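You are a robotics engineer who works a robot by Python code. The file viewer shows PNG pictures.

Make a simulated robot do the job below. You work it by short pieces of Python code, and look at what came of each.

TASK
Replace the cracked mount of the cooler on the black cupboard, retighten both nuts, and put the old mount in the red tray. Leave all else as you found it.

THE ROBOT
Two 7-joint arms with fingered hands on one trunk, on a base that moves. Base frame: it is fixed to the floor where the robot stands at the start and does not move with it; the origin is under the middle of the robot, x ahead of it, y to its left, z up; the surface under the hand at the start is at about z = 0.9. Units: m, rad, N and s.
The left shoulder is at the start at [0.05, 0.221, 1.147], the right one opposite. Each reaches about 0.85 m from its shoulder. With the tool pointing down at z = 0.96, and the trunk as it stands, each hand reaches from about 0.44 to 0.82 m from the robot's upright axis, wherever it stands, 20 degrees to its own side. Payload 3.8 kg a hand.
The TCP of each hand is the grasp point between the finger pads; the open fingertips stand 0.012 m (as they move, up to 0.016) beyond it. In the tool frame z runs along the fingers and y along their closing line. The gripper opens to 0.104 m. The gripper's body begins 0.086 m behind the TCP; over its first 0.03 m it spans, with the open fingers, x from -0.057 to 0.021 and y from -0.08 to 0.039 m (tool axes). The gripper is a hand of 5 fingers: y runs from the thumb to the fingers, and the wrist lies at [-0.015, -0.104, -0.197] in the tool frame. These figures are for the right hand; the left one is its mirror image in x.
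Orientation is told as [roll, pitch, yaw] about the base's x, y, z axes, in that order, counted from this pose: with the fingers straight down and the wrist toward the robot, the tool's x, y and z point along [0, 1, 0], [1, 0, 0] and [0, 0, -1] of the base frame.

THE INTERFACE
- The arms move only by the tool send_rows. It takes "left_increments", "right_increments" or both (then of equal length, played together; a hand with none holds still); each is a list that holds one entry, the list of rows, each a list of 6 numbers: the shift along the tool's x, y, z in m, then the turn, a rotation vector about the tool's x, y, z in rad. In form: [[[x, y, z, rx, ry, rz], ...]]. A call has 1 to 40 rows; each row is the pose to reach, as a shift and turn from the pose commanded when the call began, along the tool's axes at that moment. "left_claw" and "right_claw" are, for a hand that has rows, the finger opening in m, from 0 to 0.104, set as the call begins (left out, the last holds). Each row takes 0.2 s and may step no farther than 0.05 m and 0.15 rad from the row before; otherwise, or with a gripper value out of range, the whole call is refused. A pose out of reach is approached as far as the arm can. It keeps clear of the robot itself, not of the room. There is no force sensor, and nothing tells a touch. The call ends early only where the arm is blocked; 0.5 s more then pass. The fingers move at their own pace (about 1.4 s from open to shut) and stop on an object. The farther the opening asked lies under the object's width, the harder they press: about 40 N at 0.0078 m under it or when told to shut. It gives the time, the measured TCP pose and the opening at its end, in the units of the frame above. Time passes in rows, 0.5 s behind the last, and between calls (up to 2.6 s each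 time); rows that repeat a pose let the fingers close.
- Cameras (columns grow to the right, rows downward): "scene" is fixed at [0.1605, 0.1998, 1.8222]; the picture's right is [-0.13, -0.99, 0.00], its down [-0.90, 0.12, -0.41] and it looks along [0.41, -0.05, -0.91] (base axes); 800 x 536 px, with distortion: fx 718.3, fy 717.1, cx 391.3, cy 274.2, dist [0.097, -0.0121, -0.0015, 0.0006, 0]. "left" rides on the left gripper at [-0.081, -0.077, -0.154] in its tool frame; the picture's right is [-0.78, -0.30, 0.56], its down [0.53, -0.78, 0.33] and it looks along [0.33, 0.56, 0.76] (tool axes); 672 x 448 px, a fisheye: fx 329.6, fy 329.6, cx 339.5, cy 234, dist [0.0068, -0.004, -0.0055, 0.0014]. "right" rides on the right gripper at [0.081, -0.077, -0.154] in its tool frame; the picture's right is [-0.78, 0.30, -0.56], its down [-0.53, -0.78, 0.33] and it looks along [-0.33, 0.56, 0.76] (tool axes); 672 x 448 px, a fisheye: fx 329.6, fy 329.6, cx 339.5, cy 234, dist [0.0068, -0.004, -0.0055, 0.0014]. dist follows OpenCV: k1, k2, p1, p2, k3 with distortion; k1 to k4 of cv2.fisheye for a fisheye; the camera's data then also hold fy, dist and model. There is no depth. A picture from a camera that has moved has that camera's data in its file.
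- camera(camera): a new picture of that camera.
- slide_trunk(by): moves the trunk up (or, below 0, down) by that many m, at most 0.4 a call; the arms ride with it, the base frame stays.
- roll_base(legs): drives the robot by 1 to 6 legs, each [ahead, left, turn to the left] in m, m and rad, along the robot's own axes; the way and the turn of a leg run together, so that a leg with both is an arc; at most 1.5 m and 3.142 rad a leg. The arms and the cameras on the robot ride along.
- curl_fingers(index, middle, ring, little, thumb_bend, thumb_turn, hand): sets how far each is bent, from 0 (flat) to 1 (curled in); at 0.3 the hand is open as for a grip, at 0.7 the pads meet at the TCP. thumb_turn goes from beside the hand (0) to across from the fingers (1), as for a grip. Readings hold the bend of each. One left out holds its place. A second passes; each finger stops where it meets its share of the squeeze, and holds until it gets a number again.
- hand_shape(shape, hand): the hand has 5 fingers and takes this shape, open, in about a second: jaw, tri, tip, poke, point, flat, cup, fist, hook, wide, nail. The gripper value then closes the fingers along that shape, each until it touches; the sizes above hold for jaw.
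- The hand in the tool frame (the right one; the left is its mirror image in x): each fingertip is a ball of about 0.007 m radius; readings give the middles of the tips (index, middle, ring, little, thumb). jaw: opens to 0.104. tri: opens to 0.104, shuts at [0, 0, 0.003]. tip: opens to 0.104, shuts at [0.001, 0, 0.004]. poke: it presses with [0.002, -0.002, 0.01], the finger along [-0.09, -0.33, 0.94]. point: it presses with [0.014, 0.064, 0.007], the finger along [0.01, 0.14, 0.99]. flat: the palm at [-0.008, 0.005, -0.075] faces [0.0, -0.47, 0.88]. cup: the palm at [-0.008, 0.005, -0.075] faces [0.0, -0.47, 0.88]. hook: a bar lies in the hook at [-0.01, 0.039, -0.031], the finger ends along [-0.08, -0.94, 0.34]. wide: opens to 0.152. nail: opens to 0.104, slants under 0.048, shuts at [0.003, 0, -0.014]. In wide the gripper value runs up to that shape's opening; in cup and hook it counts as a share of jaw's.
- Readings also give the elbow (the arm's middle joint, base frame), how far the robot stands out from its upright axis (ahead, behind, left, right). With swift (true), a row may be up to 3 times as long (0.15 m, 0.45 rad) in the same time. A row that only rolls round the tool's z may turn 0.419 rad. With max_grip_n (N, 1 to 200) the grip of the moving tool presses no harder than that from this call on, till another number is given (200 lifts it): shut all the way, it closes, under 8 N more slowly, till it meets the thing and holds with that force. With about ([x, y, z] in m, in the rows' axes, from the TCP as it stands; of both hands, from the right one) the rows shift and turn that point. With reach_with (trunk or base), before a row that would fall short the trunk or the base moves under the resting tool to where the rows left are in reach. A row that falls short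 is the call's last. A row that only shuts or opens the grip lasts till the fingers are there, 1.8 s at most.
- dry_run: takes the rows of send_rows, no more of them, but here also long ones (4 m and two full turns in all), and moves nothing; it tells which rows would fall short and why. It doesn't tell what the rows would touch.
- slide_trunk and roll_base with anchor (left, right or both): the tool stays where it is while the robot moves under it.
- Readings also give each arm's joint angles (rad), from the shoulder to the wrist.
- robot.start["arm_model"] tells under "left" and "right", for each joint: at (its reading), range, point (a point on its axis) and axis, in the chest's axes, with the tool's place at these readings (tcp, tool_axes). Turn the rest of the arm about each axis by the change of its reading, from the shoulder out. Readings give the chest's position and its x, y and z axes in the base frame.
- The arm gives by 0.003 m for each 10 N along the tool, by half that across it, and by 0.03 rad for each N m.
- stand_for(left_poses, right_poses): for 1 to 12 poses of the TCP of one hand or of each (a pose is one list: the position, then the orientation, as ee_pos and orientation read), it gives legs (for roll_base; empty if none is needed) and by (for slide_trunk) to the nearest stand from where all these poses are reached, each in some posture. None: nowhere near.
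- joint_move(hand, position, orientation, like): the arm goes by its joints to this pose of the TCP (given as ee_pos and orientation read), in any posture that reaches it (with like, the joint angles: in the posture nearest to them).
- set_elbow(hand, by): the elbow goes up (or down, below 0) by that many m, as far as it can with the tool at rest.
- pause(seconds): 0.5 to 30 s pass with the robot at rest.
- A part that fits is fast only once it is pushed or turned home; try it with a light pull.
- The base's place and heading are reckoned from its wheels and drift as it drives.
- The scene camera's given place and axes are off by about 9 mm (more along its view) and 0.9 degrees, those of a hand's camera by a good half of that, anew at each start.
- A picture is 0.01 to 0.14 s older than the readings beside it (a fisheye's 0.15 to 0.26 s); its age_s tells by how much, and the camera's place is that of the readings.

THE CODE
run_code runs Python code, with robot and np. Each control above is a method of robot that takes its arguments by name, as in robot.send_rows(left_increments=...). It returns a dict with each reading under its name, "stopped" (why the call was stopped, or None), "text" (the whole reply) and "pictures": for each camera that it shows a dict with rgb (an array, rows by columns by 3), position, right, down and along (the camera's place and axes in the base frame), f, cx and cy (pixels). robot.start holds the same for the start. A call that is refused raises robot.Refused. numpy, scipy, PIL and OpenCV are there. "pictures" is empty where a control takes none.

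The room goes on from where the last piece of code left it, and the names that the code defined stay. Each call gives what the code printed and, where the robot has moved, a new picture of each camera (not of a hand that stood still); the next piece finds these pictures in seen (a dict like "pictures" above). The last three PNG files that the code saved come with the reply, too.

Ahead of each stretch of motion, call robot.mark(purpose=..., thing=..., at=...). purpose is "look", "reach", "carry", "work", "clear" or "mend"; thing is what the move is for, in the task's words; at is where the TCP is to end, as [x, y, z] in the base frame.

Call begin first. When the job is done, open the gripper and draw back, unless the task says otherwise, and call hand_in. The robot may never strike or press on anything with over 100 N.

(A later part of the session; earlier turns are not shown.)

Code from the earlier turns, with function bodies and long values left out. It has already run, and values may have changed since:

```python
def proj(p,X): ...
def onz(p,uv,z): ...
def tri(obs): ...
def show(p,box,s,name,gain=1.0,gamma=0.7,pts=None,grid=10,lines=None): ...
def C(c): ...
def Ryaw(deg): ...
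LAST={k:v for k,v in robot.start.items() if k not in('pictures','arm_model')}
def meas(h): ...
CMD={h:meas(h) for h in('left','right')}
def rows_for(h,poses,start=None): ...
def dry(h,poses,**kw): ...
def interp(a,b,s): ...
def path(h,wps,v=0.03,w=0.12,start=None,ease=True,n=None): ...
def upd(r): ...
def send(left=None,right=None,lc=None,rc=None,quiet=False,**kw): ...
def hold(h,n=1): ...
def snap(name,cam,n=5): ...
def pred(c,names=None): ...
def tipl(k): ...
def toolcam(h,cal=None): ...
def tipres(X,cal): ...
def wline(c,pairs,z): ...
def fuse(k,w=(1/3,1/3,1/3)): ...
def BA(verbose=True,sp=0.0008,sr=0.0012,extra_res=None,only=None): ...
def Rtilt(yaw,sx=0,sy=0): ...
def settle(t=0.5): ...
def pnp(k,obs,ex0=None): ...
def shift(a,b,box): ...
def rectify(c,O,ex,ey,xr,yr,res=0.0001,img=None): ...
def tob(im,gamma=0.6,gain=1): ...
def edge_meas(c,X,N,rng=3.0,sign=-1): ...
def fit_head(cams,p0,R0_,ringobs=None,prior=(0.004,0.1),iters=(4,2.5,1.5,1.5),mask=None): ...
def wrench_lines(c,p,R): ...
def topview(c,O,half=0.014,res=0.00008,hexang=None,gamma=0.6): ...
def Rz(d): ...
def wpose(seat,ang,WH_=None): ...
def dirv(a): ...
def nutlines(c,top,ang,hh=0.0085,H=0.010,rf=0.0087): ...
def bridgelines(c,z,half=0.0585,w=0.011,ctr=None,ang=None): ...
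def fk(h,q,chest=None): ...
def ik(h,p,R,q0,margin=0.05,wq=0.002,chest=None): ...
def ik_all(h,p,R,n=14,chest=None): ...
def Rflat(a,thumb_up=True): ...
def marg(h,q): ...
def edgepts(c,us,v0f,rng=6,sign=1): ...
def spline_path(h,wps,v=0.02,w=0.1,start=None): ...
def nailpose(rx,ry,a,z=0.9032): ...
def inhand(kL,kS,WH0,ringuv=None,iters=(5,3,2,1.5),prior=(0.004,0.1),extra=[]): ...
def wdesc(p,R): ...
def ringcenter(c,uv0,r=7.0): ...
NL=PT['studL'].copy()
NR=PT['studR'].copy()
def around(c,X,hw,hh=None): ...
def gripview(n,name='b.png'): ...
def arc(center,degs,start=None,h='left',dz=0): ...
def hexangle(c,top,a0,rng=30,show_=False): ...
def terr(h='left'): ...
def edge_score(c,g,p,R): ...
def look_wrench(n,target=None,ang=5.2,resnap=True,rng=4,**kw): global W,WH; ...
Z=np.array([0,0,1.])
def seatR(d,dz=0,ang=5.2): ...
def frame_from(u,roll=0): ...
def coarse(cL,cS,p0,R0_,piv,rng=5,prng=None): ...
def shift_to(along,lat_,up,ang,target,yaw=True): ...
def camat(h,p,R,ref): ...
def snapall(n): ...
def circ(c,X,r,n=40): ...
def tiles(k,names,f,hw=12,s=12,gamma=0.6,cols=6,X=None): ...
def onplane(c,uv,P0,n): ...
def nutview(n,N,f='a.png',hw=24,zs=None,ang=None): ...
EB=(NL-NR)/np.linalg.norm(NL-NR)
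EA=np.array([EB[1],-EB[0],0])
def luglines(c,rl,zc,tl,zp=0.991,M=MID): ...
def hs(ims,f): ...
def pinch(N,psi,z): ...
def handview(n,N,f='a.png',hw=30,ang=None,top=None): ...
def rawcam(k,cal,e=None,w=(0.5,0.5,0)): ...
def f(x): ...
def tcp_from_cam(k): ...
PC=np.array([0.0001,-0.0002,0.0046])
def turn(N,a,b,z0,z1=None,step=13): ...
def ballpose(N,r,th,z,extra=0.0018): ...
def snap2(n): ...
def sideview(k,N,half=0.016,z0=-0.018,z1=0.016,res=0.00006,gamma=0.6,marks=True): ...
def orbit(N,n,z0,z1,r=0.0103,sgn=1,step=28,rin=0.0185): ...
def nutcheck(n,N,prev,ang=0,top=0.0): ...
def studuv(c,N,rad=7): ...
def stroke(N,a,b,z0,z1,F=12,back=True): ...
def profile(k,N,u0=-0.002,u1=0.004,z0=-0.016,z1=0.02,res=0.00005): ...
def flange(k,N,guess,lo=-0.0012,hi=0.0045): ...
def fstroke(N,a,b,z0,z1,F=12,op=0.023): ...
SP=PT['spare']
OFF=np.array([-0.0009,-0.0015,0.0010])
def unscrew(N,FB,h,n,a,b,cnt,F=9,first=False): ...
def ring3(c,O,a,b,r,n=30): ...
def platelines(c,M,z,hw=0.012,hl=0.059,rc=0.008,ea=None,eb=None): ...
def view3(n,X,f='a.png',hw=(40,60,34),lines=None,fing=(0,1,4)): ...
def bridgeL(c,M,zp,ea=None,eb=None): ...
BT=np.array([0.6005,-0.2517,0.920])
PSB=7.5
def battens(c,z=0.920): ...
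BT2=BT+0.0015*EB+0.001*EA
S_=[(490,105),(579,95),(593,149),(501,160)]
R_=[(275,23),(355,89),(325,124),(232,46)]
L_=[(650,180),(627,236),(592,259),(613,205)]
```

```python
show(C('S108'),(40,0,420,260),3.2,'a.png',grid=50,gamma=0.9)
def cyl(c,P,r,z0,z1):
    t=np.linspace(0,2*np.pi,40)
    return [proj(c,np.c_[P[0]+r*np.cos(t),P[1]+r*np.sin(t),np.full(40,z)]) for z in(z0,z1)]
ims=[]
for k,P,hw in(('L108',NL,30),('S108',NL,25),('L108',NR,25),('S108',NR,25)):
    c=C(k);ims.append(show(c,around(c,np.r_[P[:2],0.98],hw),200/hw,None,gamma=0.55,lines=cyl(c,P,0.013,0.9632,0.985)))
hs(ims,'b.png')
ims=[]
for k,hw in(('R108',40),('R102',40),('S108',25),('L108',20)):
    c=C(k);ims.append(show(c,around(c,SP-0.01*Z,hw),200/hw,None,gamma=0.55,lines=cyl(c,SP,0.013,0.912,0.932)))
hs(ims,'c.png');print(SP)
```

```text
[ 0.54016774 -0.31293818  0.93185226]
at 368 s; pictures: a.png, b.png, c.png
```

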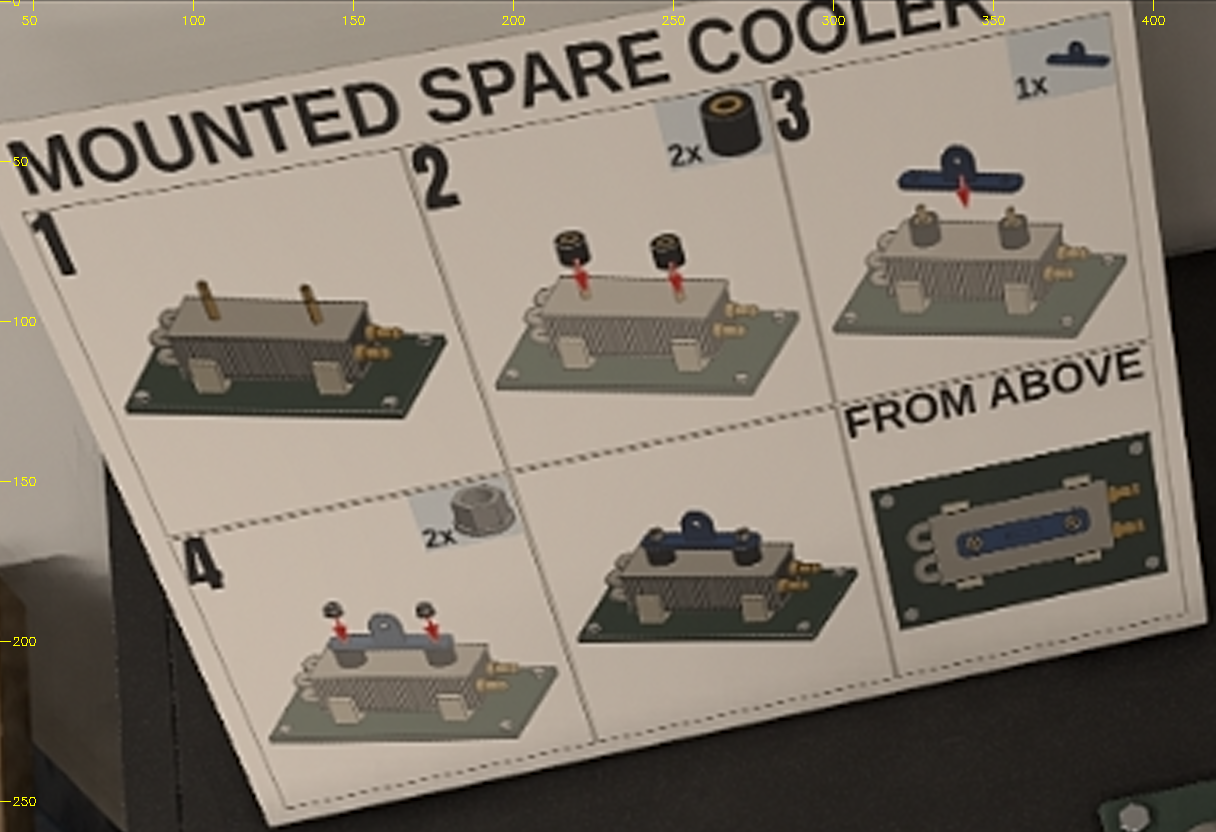

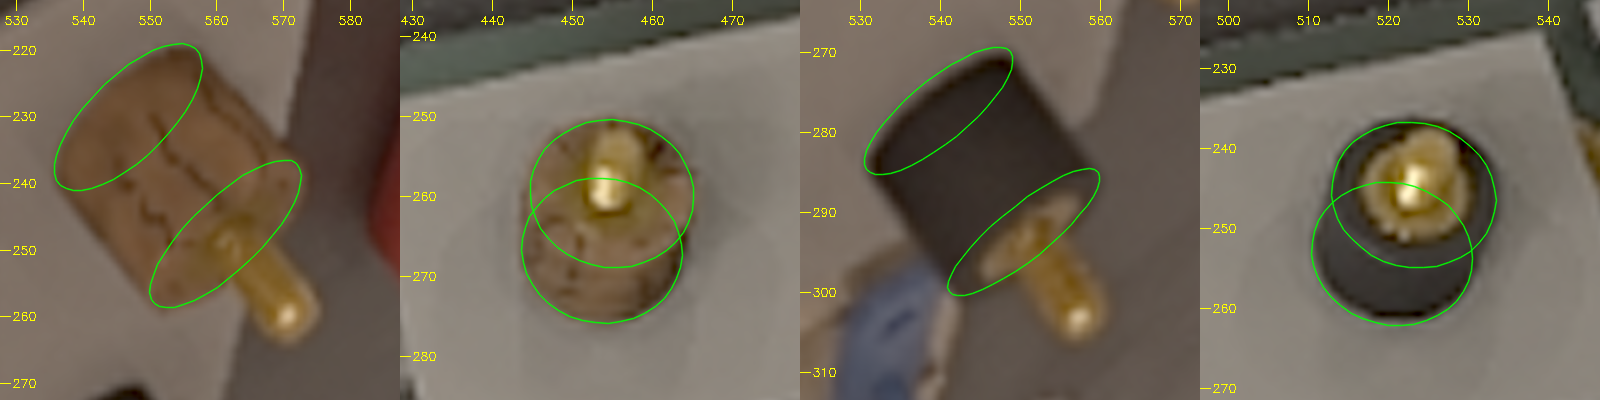

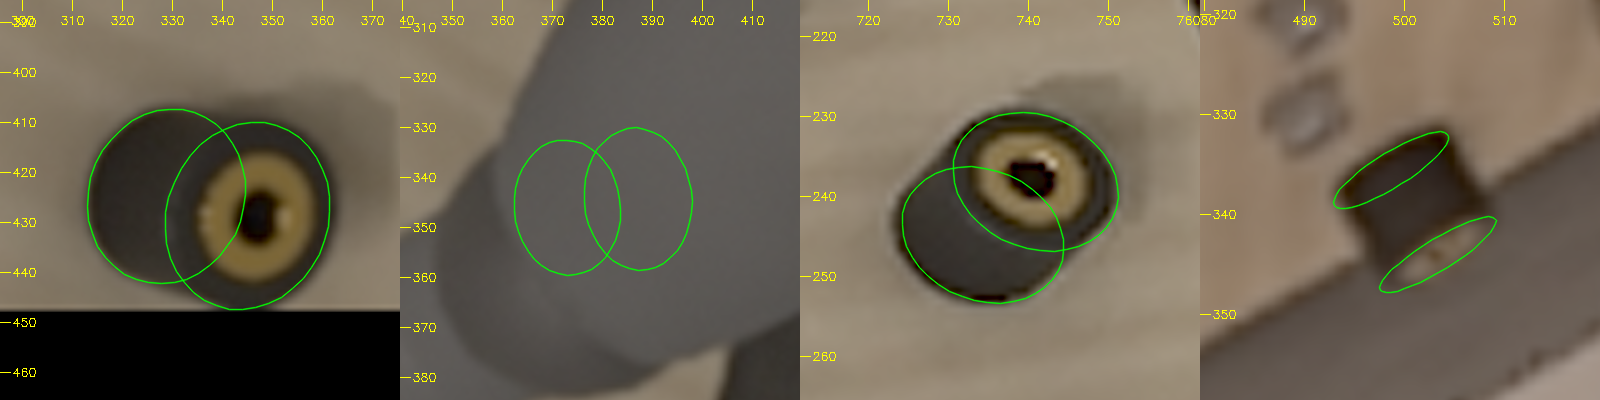

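```python
print(np.round(np.array(LAST['right_fingertips']),4))
def pinchm(N,psi,z,dy=0.001):
    p,R=pinch(N,psi,z);return p-R@np.array([0,dy,0]),R
GM=pinchm(NL,5,0.975)
p0,R0_=CMD['right']
wps=[(p0+[0,0.002,0.025],R0_),(np.array([0.585,-0.19,1.025]),Ryaw(7)),(np.array([0.545,-0.01,1.04]),Ryaw(5.5)),(GM[0]+[0,-0.006,0.058],GM[1]),(GM[0]+0.035*Z,GM[1]),GM]
ps=spline_path('right',wps,v=0.028)
print(len(ps));print(dry('right',ps)['text'])
for p,R in ps: print(np.round(p,4))
```

```text
[[ 0.009   0.0271  0.005 ]
 [-0.0094  0.0267  0.0037]
 [-0.0253 -0.0069 -0.0555]
 [-0.036  -0.0074 -0.0619]
 [-0.0002 -0.0277  0.0031]]
18
every row is in reach
right fingertips at the last pose, as now bent (base frame): [[0.558, 0.088, 0.976], [0.559, 0.07, 0.976], [0.527, 0.051, 1.035], [0.527, 0.04, 1.042], [0.504, 0.074, 0.977]]
[ 0.6025 -0.2485  0.9686]
[ 0.6025 -0.2467  0.9868]
[ 0.5983 -0.2326  1.0056]
[ 0.5899 -0.2066  1.02  ]
[ 0.5828 -0.1818  1.0264]
[ 0.5766 -0.1575  1.0302]
[ 0.5703 -0.1321  1.0333]
[ 0.5642 -0.1059  1.0359]
[ 0.5584 -0.0792  1.0378]
[ 0.5528 -0.0524  1.0392]
[ 0.5478 -0.0257  1.0399]
[0.5431 0.0013 1.04  ]
[0.5381 0.0326 1.0394]
[0.5342 0.0604 1.0382]
[0.5331 0.0752 1.033 ]
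[0.5331 0.0787 1.004 ]
[0.5331 0.0787 0.985 ]
[0.5331 0.0787 0.9786]
at 368 s; pictures: scene
```

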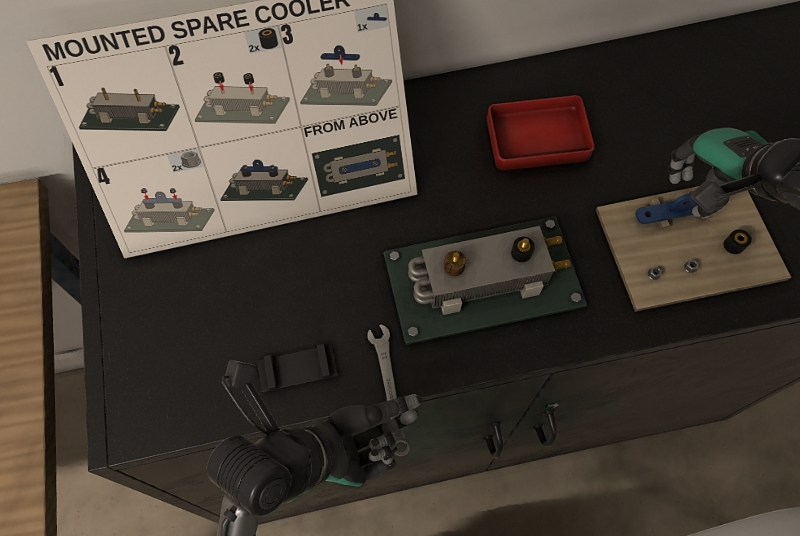

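```python
robot.mark(purpose='reach',thing='cracked mount',at=[float(x) for x in GM[0]])
wps=[(p0+[0,0.002,0.025],R0_),(np.array([0.585,-0.19,1.025]),Ryaw(7)),(np.array([0.545,-0.01,1.04]),Ryaw(5.5)),(GM[0]+[0,-0.012,0.056],GM[1]),(GM[0]+0.035*Z,GM[1])]
ps=spline_path('right',wps,v=0.028)
ps=ps[:-1]+[(GM[0]+dz*Z,GM[1]) for dz in(0.035,0.022,0.011,0.004,0.0)]
r=send(right=ps,rc=0.042)
snap2(109)
view3(109,np.r_[NL[:2],0.975],lines=lambda c:cyl(c,NL,0.013,0.9632,0.985))
pm,Rm=meas('right');print(np.round([pm+Rm@np.array(t) for t in LAST['right_fingertips']],4))
```

```text
t=372.5 right cmd [0.5331 0.0787 0.9786] [0. 0. 5.] err mm [-0.8 -2.2  0.6] deg [-0.13  0.22  0.1 ] grip 0.0417
[[0.5596 0.0877 0.9745]
 [0.5609 0.0698 0.9748]
 [0.5279 0.0508 1.0348]
 [0.5284 0.0401 1.0412]
 [0.5041 0.0737 0.976 ]]
at 373 s; pictures: scene, right, a.png
```

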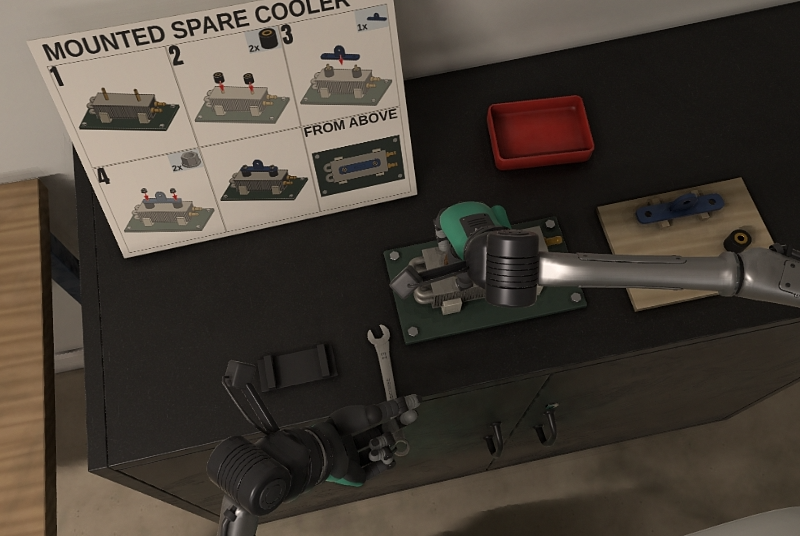

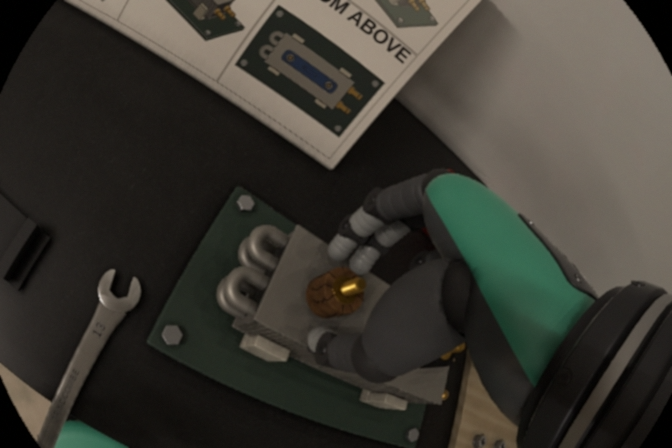

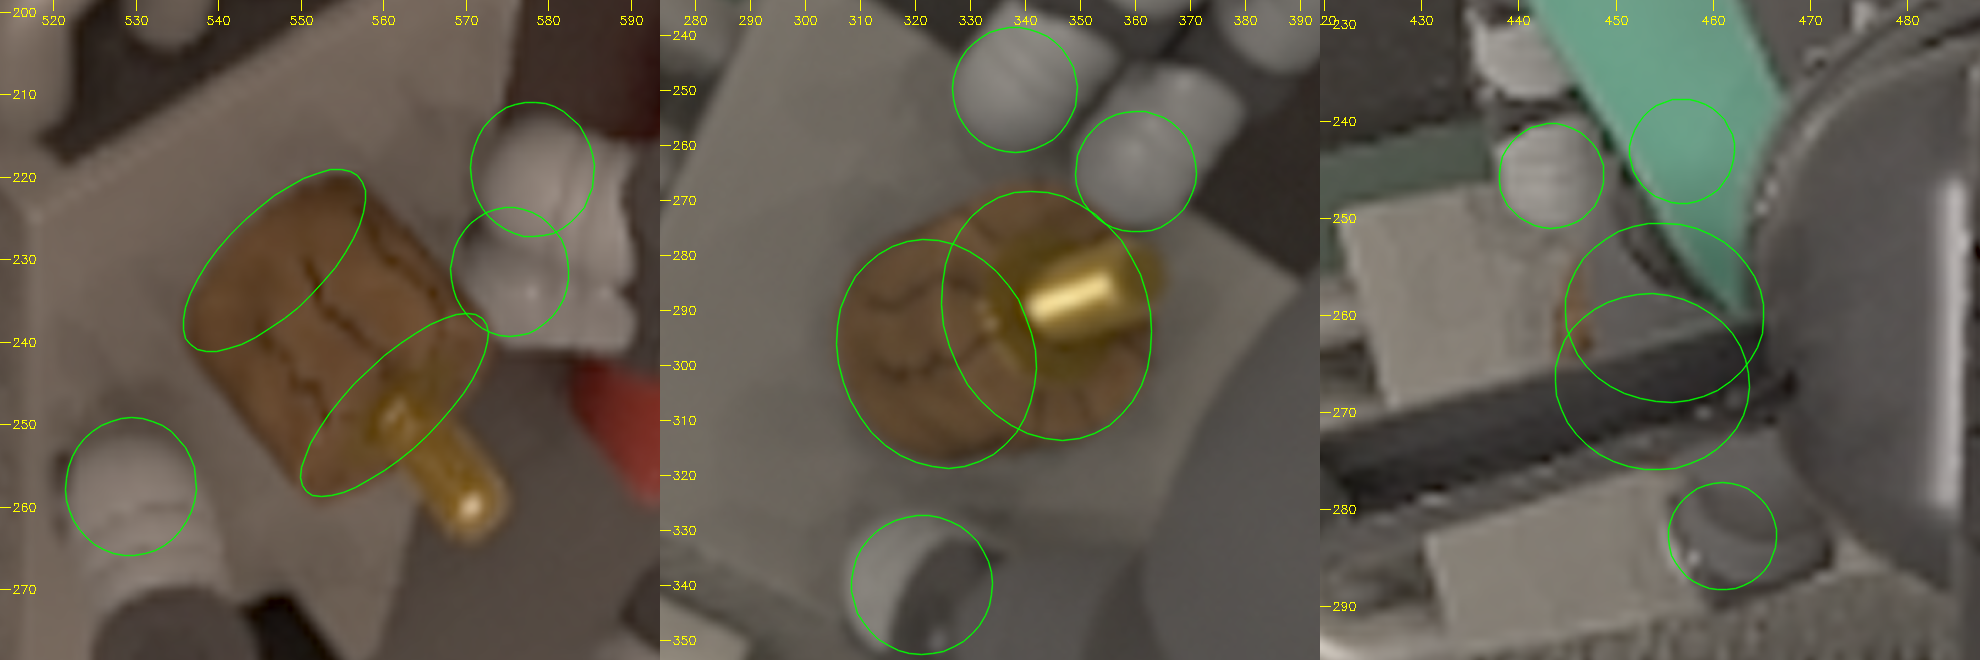

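```python
r=send(right=hold('right',1),rc=0.0,max_grip_n=12)
print(np.round(np.array(LAST['right_fingertips']),4))
snap2(110)
robot.mark(purpose='work',thing='cracked mount',at=[float(x) for x in GM[0]+0.05*Z])
r=send(right=[(GM[0]+dz*Z,GM[1]) for dz in(0.002,0.005,0.009,0.012)])
print(np.round(np.array(LAST['right_fingertips']),4))
snap2(111)
view3(110,np.r_[NL[:2],0.975],'a.png',lines=lambda c:cyl(c,NL,0.013,0.9632,0.985))
view3(111,np.r_[NL[:2],0.985],'b.png',lines=lambda c:cyl(c,NL,0.013,0.9632+0.012,0.985+0.012))
```

```text
t=374.4 right cmd [0.5331 0.0787 0.9786] [0. 0. 5.] err mm [-0.8 -2.1  0.7] deg [-0.25  0.21  0.1 ] grip 0.0213
[[ 0.0088  0.0167  0.0046]
 [-0.0097  0.016   0.0026]
 [-0.0257 -0.0072 -0.0605]
 [-0.0355 -0.007  -0.0669]
 [ 0.     -0.0174  0.0022]]
t=375.7 right cmd [0.5331 0.0787 0.9906] [0. 0. 5.] err mm [-0.5 -2.  -0.1] deg [-0.13  0.16  0.21] grip 0.0215
[[ 0.0088  0.0167  0.0046]
 [-0.0083  0.0164  0.0033]
 [-0.0246 -0.006  -0.0657]
 [-0.037  -0.0054 -0.0695]
 [ 0.     -0.0174  0.0022]]
at 376 s; pictures: scene, right, a.png, b.png
```

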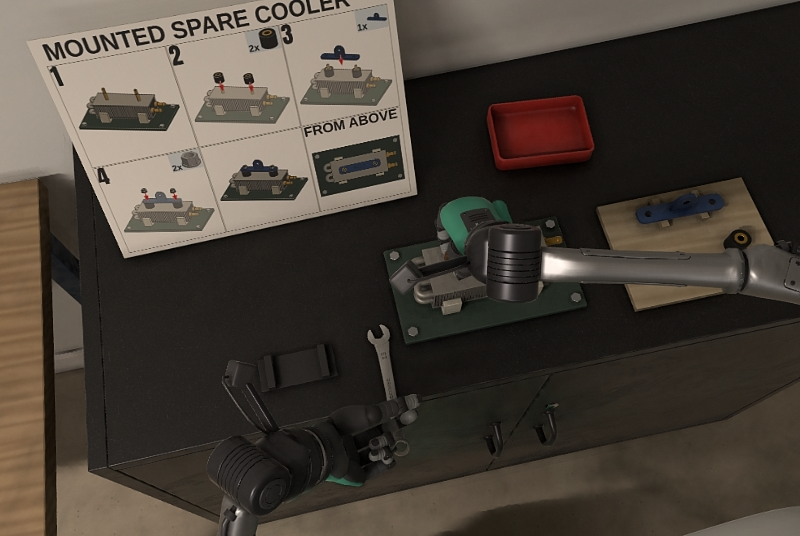

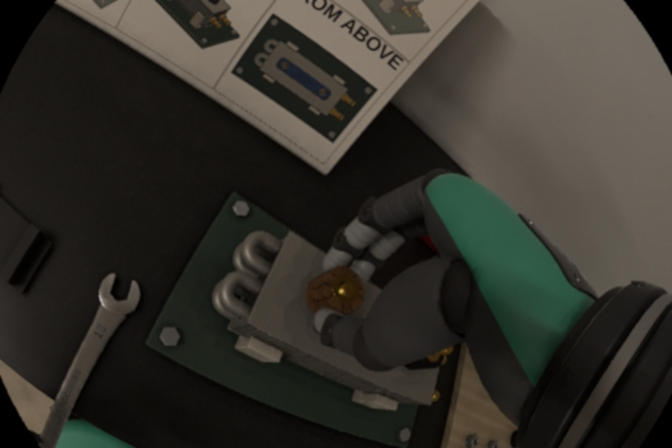

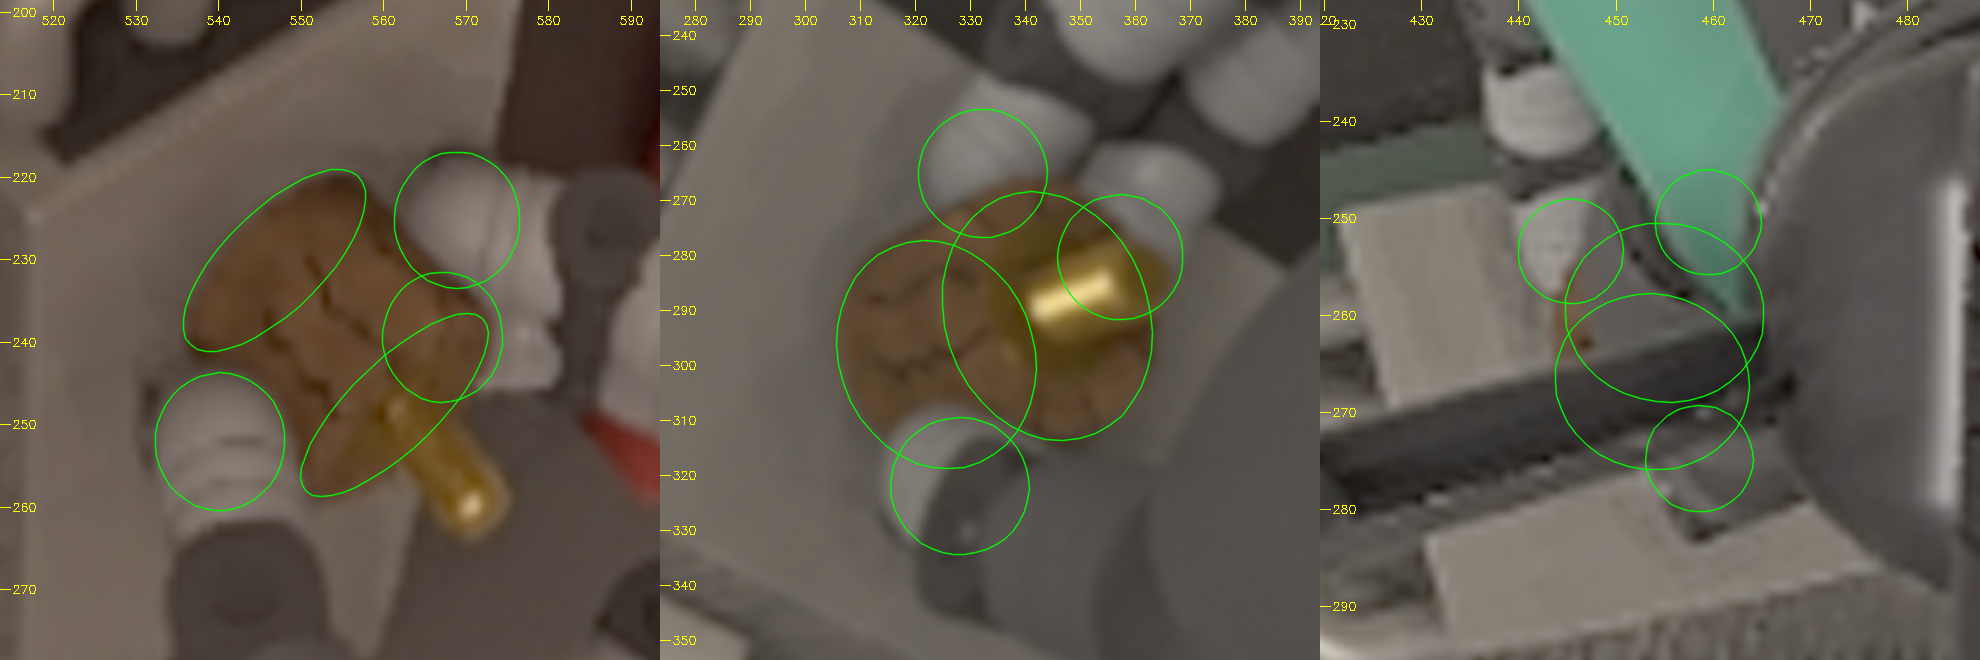

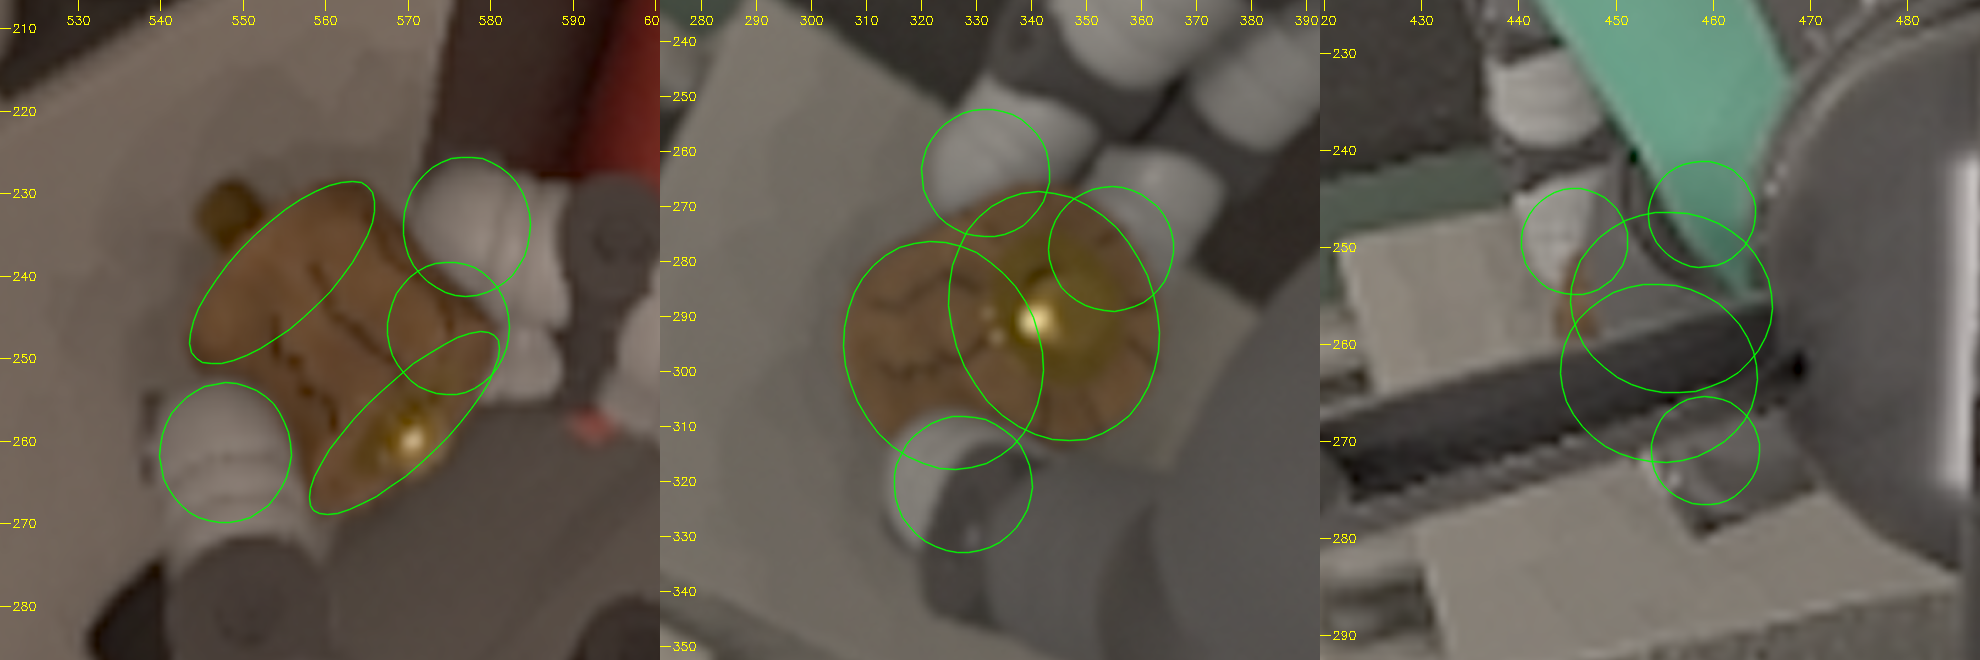

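```python
TR=np.array([0.748,-0.095])
GT=pinchm(TR,2,0.9185)   # mount bottom ~0.9065
wps=[(GM[0]+0.045*Z,GM[1]),(GM[0]+[0.012,-0.008,0.064],GM[1]),(np.array([0.64,-0.01,1.03]),Ryaw(4)),(GT[0]+[-0.012,0.01,0.062],Ryaw(2.3)),(GT[0]+0.03*Z,GT[1])]
ps=[(GM[0]+dz*Z,GM[1]) for dz in(0.016,0.023,0.033,0.045)]
ps+=spline_path('right',wps[1:],v=0.028,start=wps[0])[:-1]+[(GT[0]+dz*Z,GT[1]) for dz in(0.03,0.018,0.009,0.003,0)]
print(dry('right',ps)['text'])
for p,R in ps: print(np.round(p,4))
X,e=tri([(C('S108'),(573,107)),(C('R108'),(316,89.5))]);print(X,e)
```

```text
every row is in reach
right fingertips at the last pose, as now bent (base frame): [[0.763, -0.086, 0.919], [0.763, -0.103, 0.92], [0.743, -0.121, 0.989], [0.743, -0.133, 0.993], [0.73, -0.096, 0.921]]
[0.5331 0.0787 0.9946]
[0.5331 0.0787 1.0016]
[0.5331 0.0787 1.0116]
[0.5331 0.0787 1.0236]
[0.536  0.0769 1.03  ]
[0.5457 0.0703 1.0426]
[0.5629 0.0567 1.0418]
[0.5829 0.0395 1.0397]
[0.6043 0.0206 1.0366]
[0.6257 0.0019 1.0328]
[ 0.6461 -0.0149  1.0287]
[ 0.6678 -0.0317  1.0228]
[ 0.69   -0.0485  1.0148]
[ 0.7108 -0.0641  1.0047]
[ 0.7282 -0.0774  0.9924]
[ 0.7404 -0.0871  0.9766]
[ 0.7465 -0.0922  0.9585]
[ 0.7481 -0.0936  0.9521]
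[ 0.7481 -0.0936  0.9401]
[ 0.7481 -0.0936  0.9311]
[ 0.7481 -0.0936  0.9251]
[ 0.7481 -0.0936  0.9221]
[ 0.79717222 -0.15022807  0.91097818] [array([ 0.4, -0.6]), array([-0.9,  0.1])]
at 376 s; pictures: scene
```

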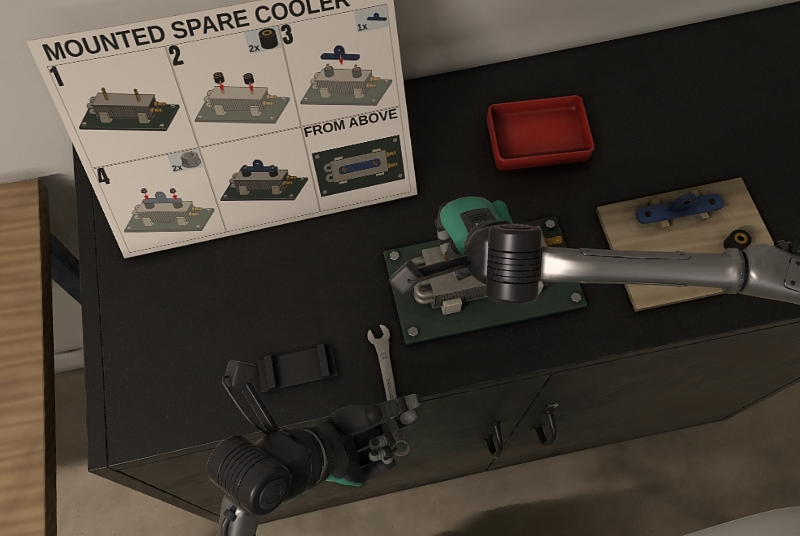

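```python
robot.mark(purpose='carry',thing='old mount to the red tray',at=[float(x) for x in GT[0]])
ps=[p for p in ps if not np.allclose(p[0],[0.7481,-0.0936,0.9521],atol=2e-4)]
ps=ps[:-4]+[(GT[0]+dz*Z,GT[1]) for dz in(0.021,0.010,0.003,0)]
r=send(right=ps)
print(np.round(np.array(LAST['right_fingertips']),4))
snap2(112)
view3(112,np.r_[TR,0.915],'a.png',hw=(40,70,50),lines=lambda c:cyl(c,TR,0.013,0.9067,0.9285))
```

```text
t=380.3 right cmd [ 0.7481 -0.0936  0.9221] [0. 0. 2.] err mm [-0.6 -1.7  1.5] deg [-0.05 -0.12  0.18] grip 0.0206
[[ 0.0088  0.0167  0.0046]
 [-0.0087  0.0156  0.0034]
 [-0.0246 -0.006  -0.0657]
 [-0.037  -0.0054 -0.0695]
 [ 0.     -0.0174  0.0022]]
at 380 s; pictures: scene, right, a.png
```

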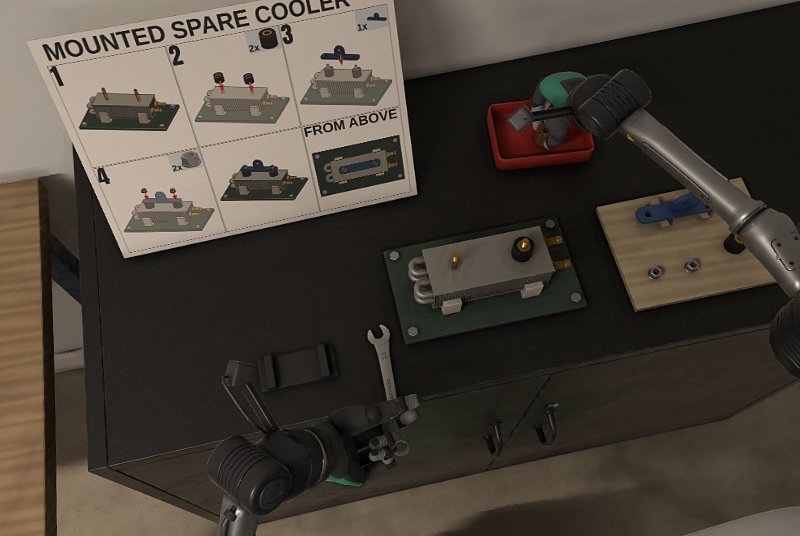

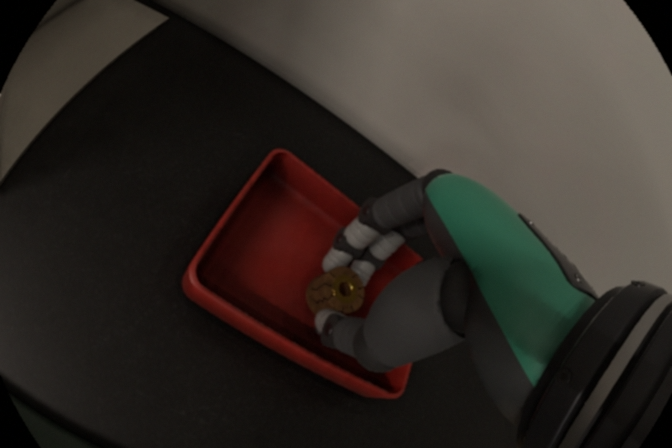

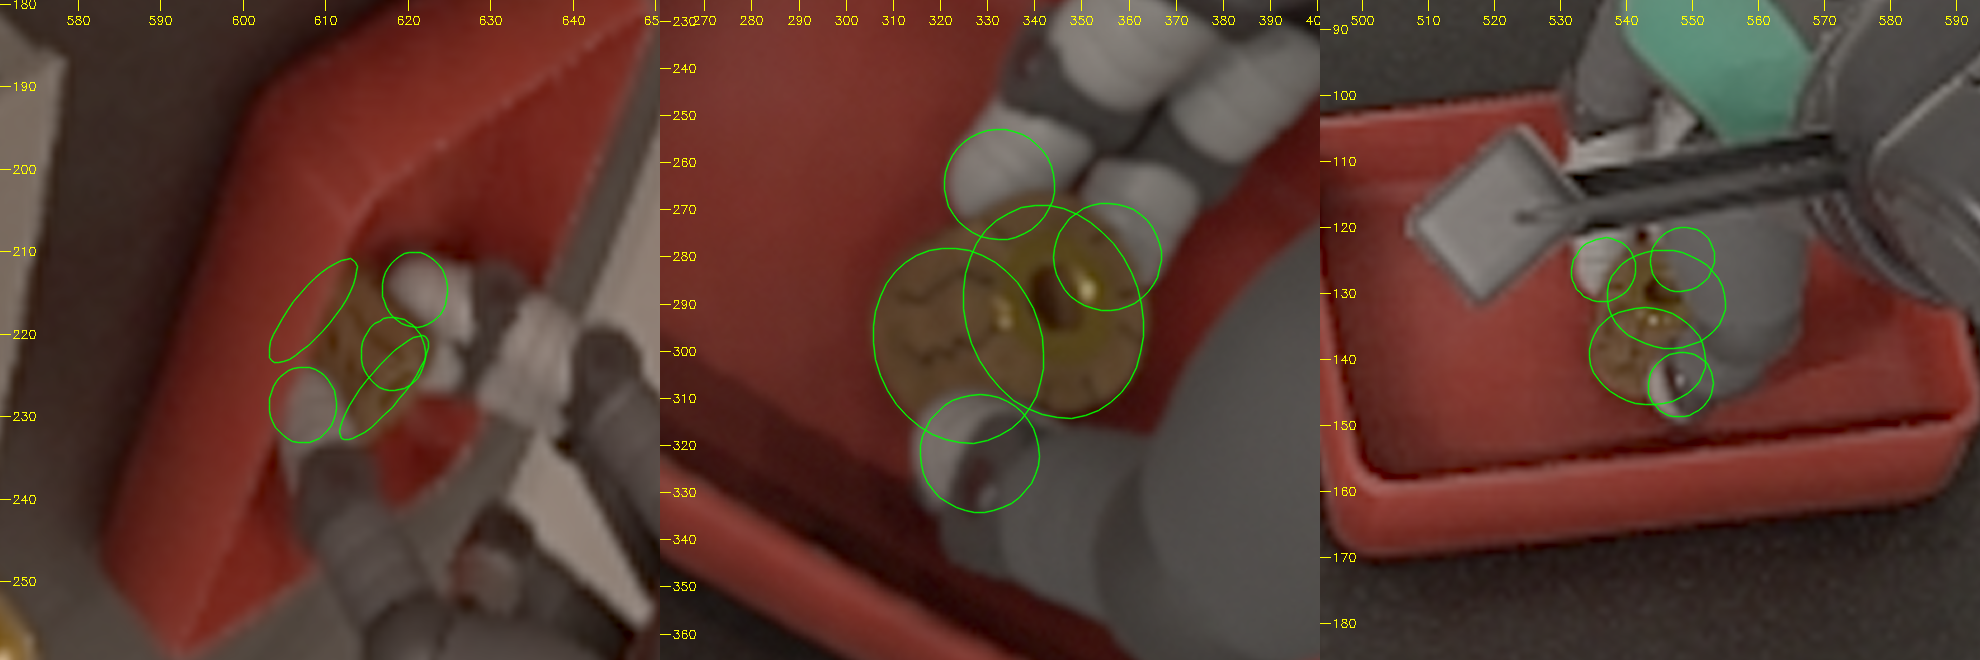

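```python
r=send(right=[(GT[0]-0.002*Z,GT[1]),(GT[0]-0.0035*Z,GT[1])])
snap2(113)
view3(113,np.r_[TR,0.915],'a.png',hw=(30,45,30),lines=lambda c:cyl(c,TR,0.013,0.904,0.926))
X,e=tri([(C('S108'),(740.5,237.5)),(C('R108'),(347,429))]);print(X,e)
print(onz(C('S108'),(740.5,237.5),0.934),onz(C('R108'),(347,429),0.934))
```

```text
t=381.1 right cmd [ 0.7481 -0.0936  0.9186] [0. 0. 2.] err mm [-0.7 -0.5  1. ] deg [ 0.06 -0.11  0.18] grip 0.0205
[ 0.53979327 -0.31087481  0.93585808] [array([ 0.2, -0.2]), array([-0.6, -0. ])]
[ 0.54039176 -0.31156821  0.934     ] [ 0.54021375 -0.31261889  0.934     ]
at 381 s; pictures: scene, right, a.png
```

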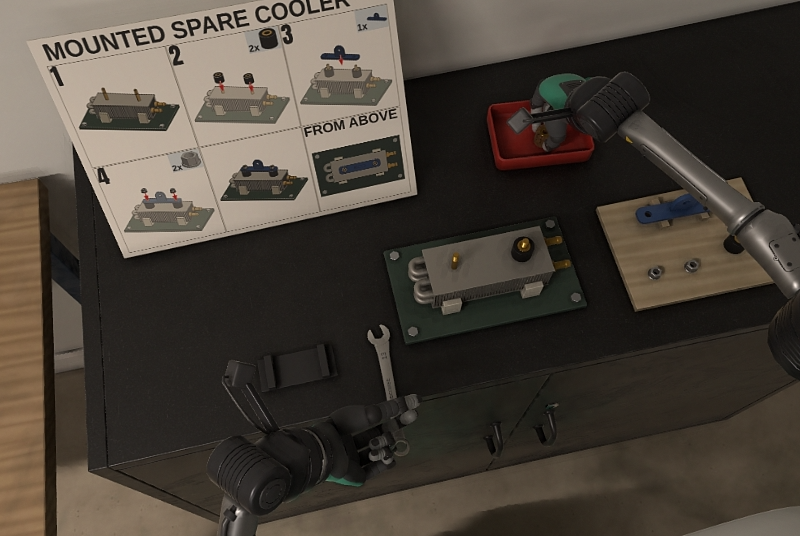

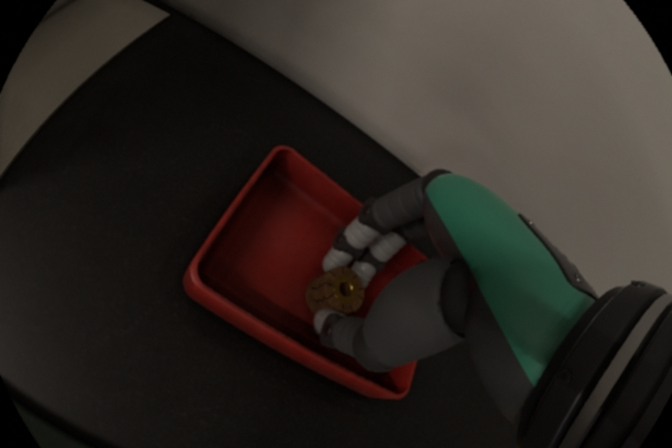

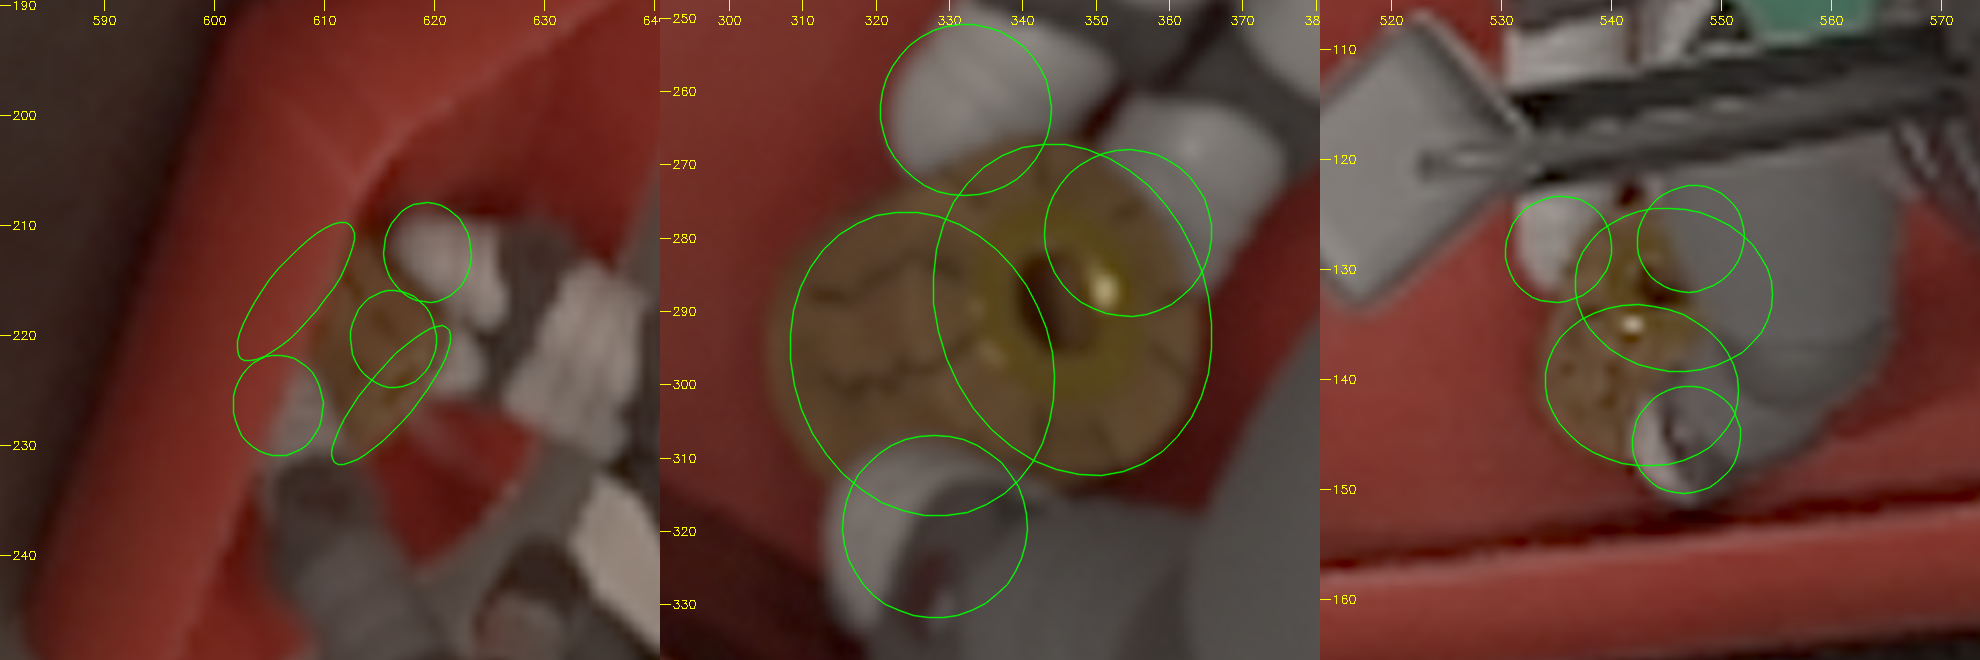

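```python
p0,R0_=CMD['right']
robot.mark(purpose='clear',thing='old mount in the red tray',at=[float(x) for x in p0+0.04*Z])
r=send(right=hold('right',2)+[(p0+dz*Z,R0_) for dz in(0.004,0.013,0.026,0.04)],rc=0.030)
snap2(114)
view3(114,np.r_[TR,0.915],'a.png',hw=(40,70,50),lines=lambda c:cyl(c,TR,0.013,0.9035,0.9255))
```

```text
t=383.6 right cmd [ 0.7481 -0.0936  0.9586] [0. 0. 2.] err mm [ 0.5 -0.4  1.5] deg [ 0.06 -0.11  0.18] grip 0.0302
at 384 s; pictures: scene, right, a.png
```

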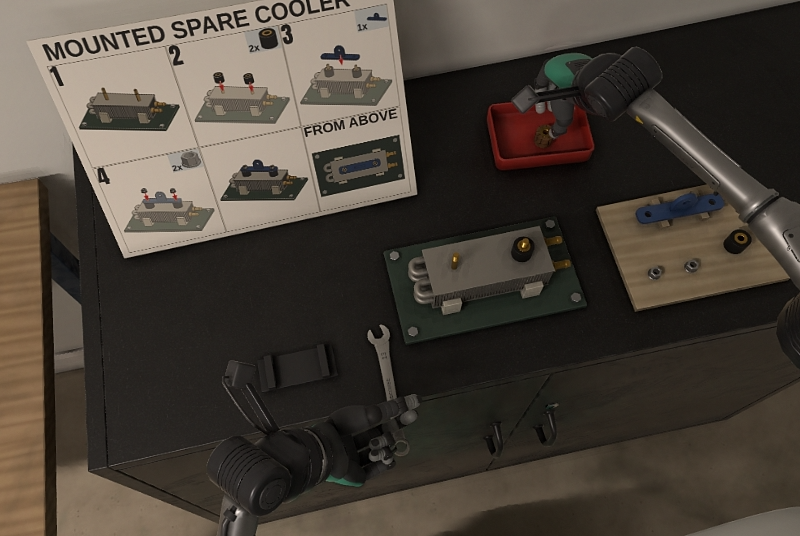

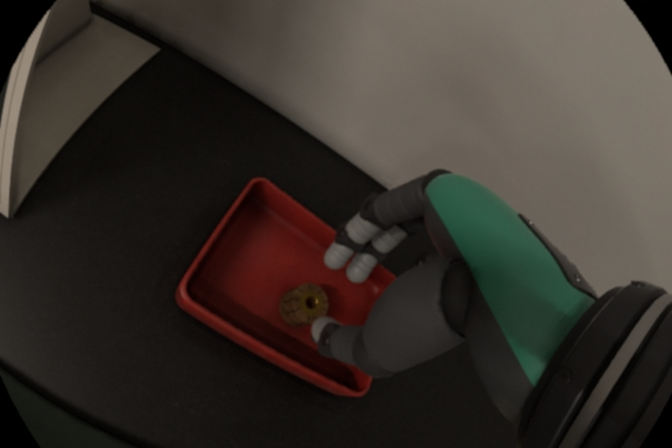

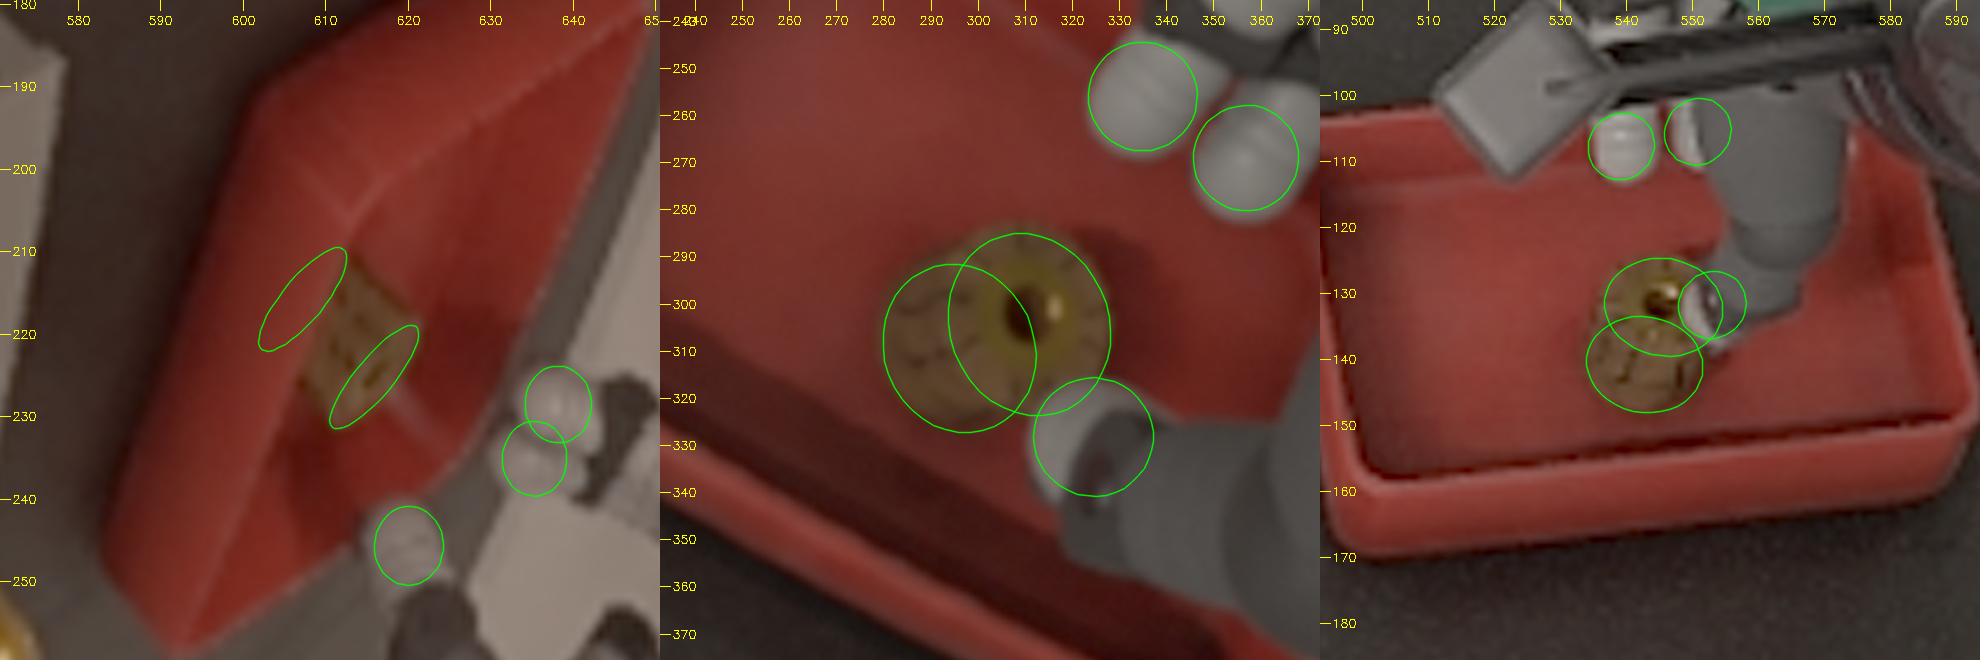

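```python
SP=np.array([0.5402,-0.3120,0.934])
GS=pinchm(SP,5,0.9238)
p0,R0_=CMD['right']
wps=[(np.array([0.72,-0.125,0.98]),Ryaw(2.5)),(np.array([0.62,-0.23,0.998]),Ryaw(4)),(GS[0]+[0.012,0.012,0.058],Ryaw(5)),(GS[0]+0.034*Z,GS[1])]
ps=spline_path('right',wps,v=0.028)
ps=ps[:-2]+[(GS[0]+dz*Z+[dx,dx,0],GS[1]) for dz,dx in((0.043,0.003),(0.027,0),(0.014,0),(0.005,0),(0,0))]
for p,R in ps: print(np.round(p,4))
print(dry('right',ps)['text'])
robot.mark(purpose='reach',thing='spare mount',at=[float(x) for x in GS[0]])
r=send(right=ps,rc=0.042)
snap2(115)
view3(115,SP-0.01*Z,'a.png',hw=(25,50,34),lines=lambda c:cyl(c,SP,0.013,0.912,0.934))
pm,Rm=meas('right');print(np.round([pm+Rm@np.array(t) for t in LAST['right_fingertips']],4))
```

```text
[ 0.7444 -0.0978  0.9621]
[ 0.7331 -0.1105  0.9722]
[ 0.7166 -0.1287  0.9811]
[ 0.6991 -0.1475  0.9864]
[ 0.6808 -0.1668  0.9909]
[ 0.6621 -0.1864  0.9945]
[ 0.6433 -0.206   0.9969]
[ 0.6245 -0.2254  0.998 ]
[ 0.6052 -0.2452  0.9974]
[ 0.5848 -0.2659  0.995 ]
[ 0.5657 -0.2852  0.9907]
[ 0.5506 -0.3004  0.9841]
[ 0.5433 -0.3077  0.9704]
[ 0.5403 -0.3107  0.9544]
[ 0.5403 -0.3107  0.9414]
[ 0.5403 -0.3107  0.9324]
[ 0.5403 -0.3107  0.9274]
every row is in reach
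right fingertips at the last pose, as now bent (base frame): [[0.559, -0.302, 0.925], [0.562, -0.319, 0.925], [0.534, -0.338, 0.985], [0.533, -0.35, 0.991], [0.516, -0.315, 0.926]]
t=387.3 right cmd [ 0.5403 -0.3107  0.9274] [0. 0. 5.] err mm [-1.  -2.6  0.8] deg [ 0.1   0.18 -0.02] grip 0.0416
[[ 0.5662 -0.3014  0.9249]
 [ 0.5671 -0.3185  0.9236]
 [ 0.5342 -0.3396  0.9842]
 [ 0.533  -0.3511  0.9894]
 [ 0.5111 -0.3158  0.925 ]]
at 387 s; pictures: scene, right, a.png
```

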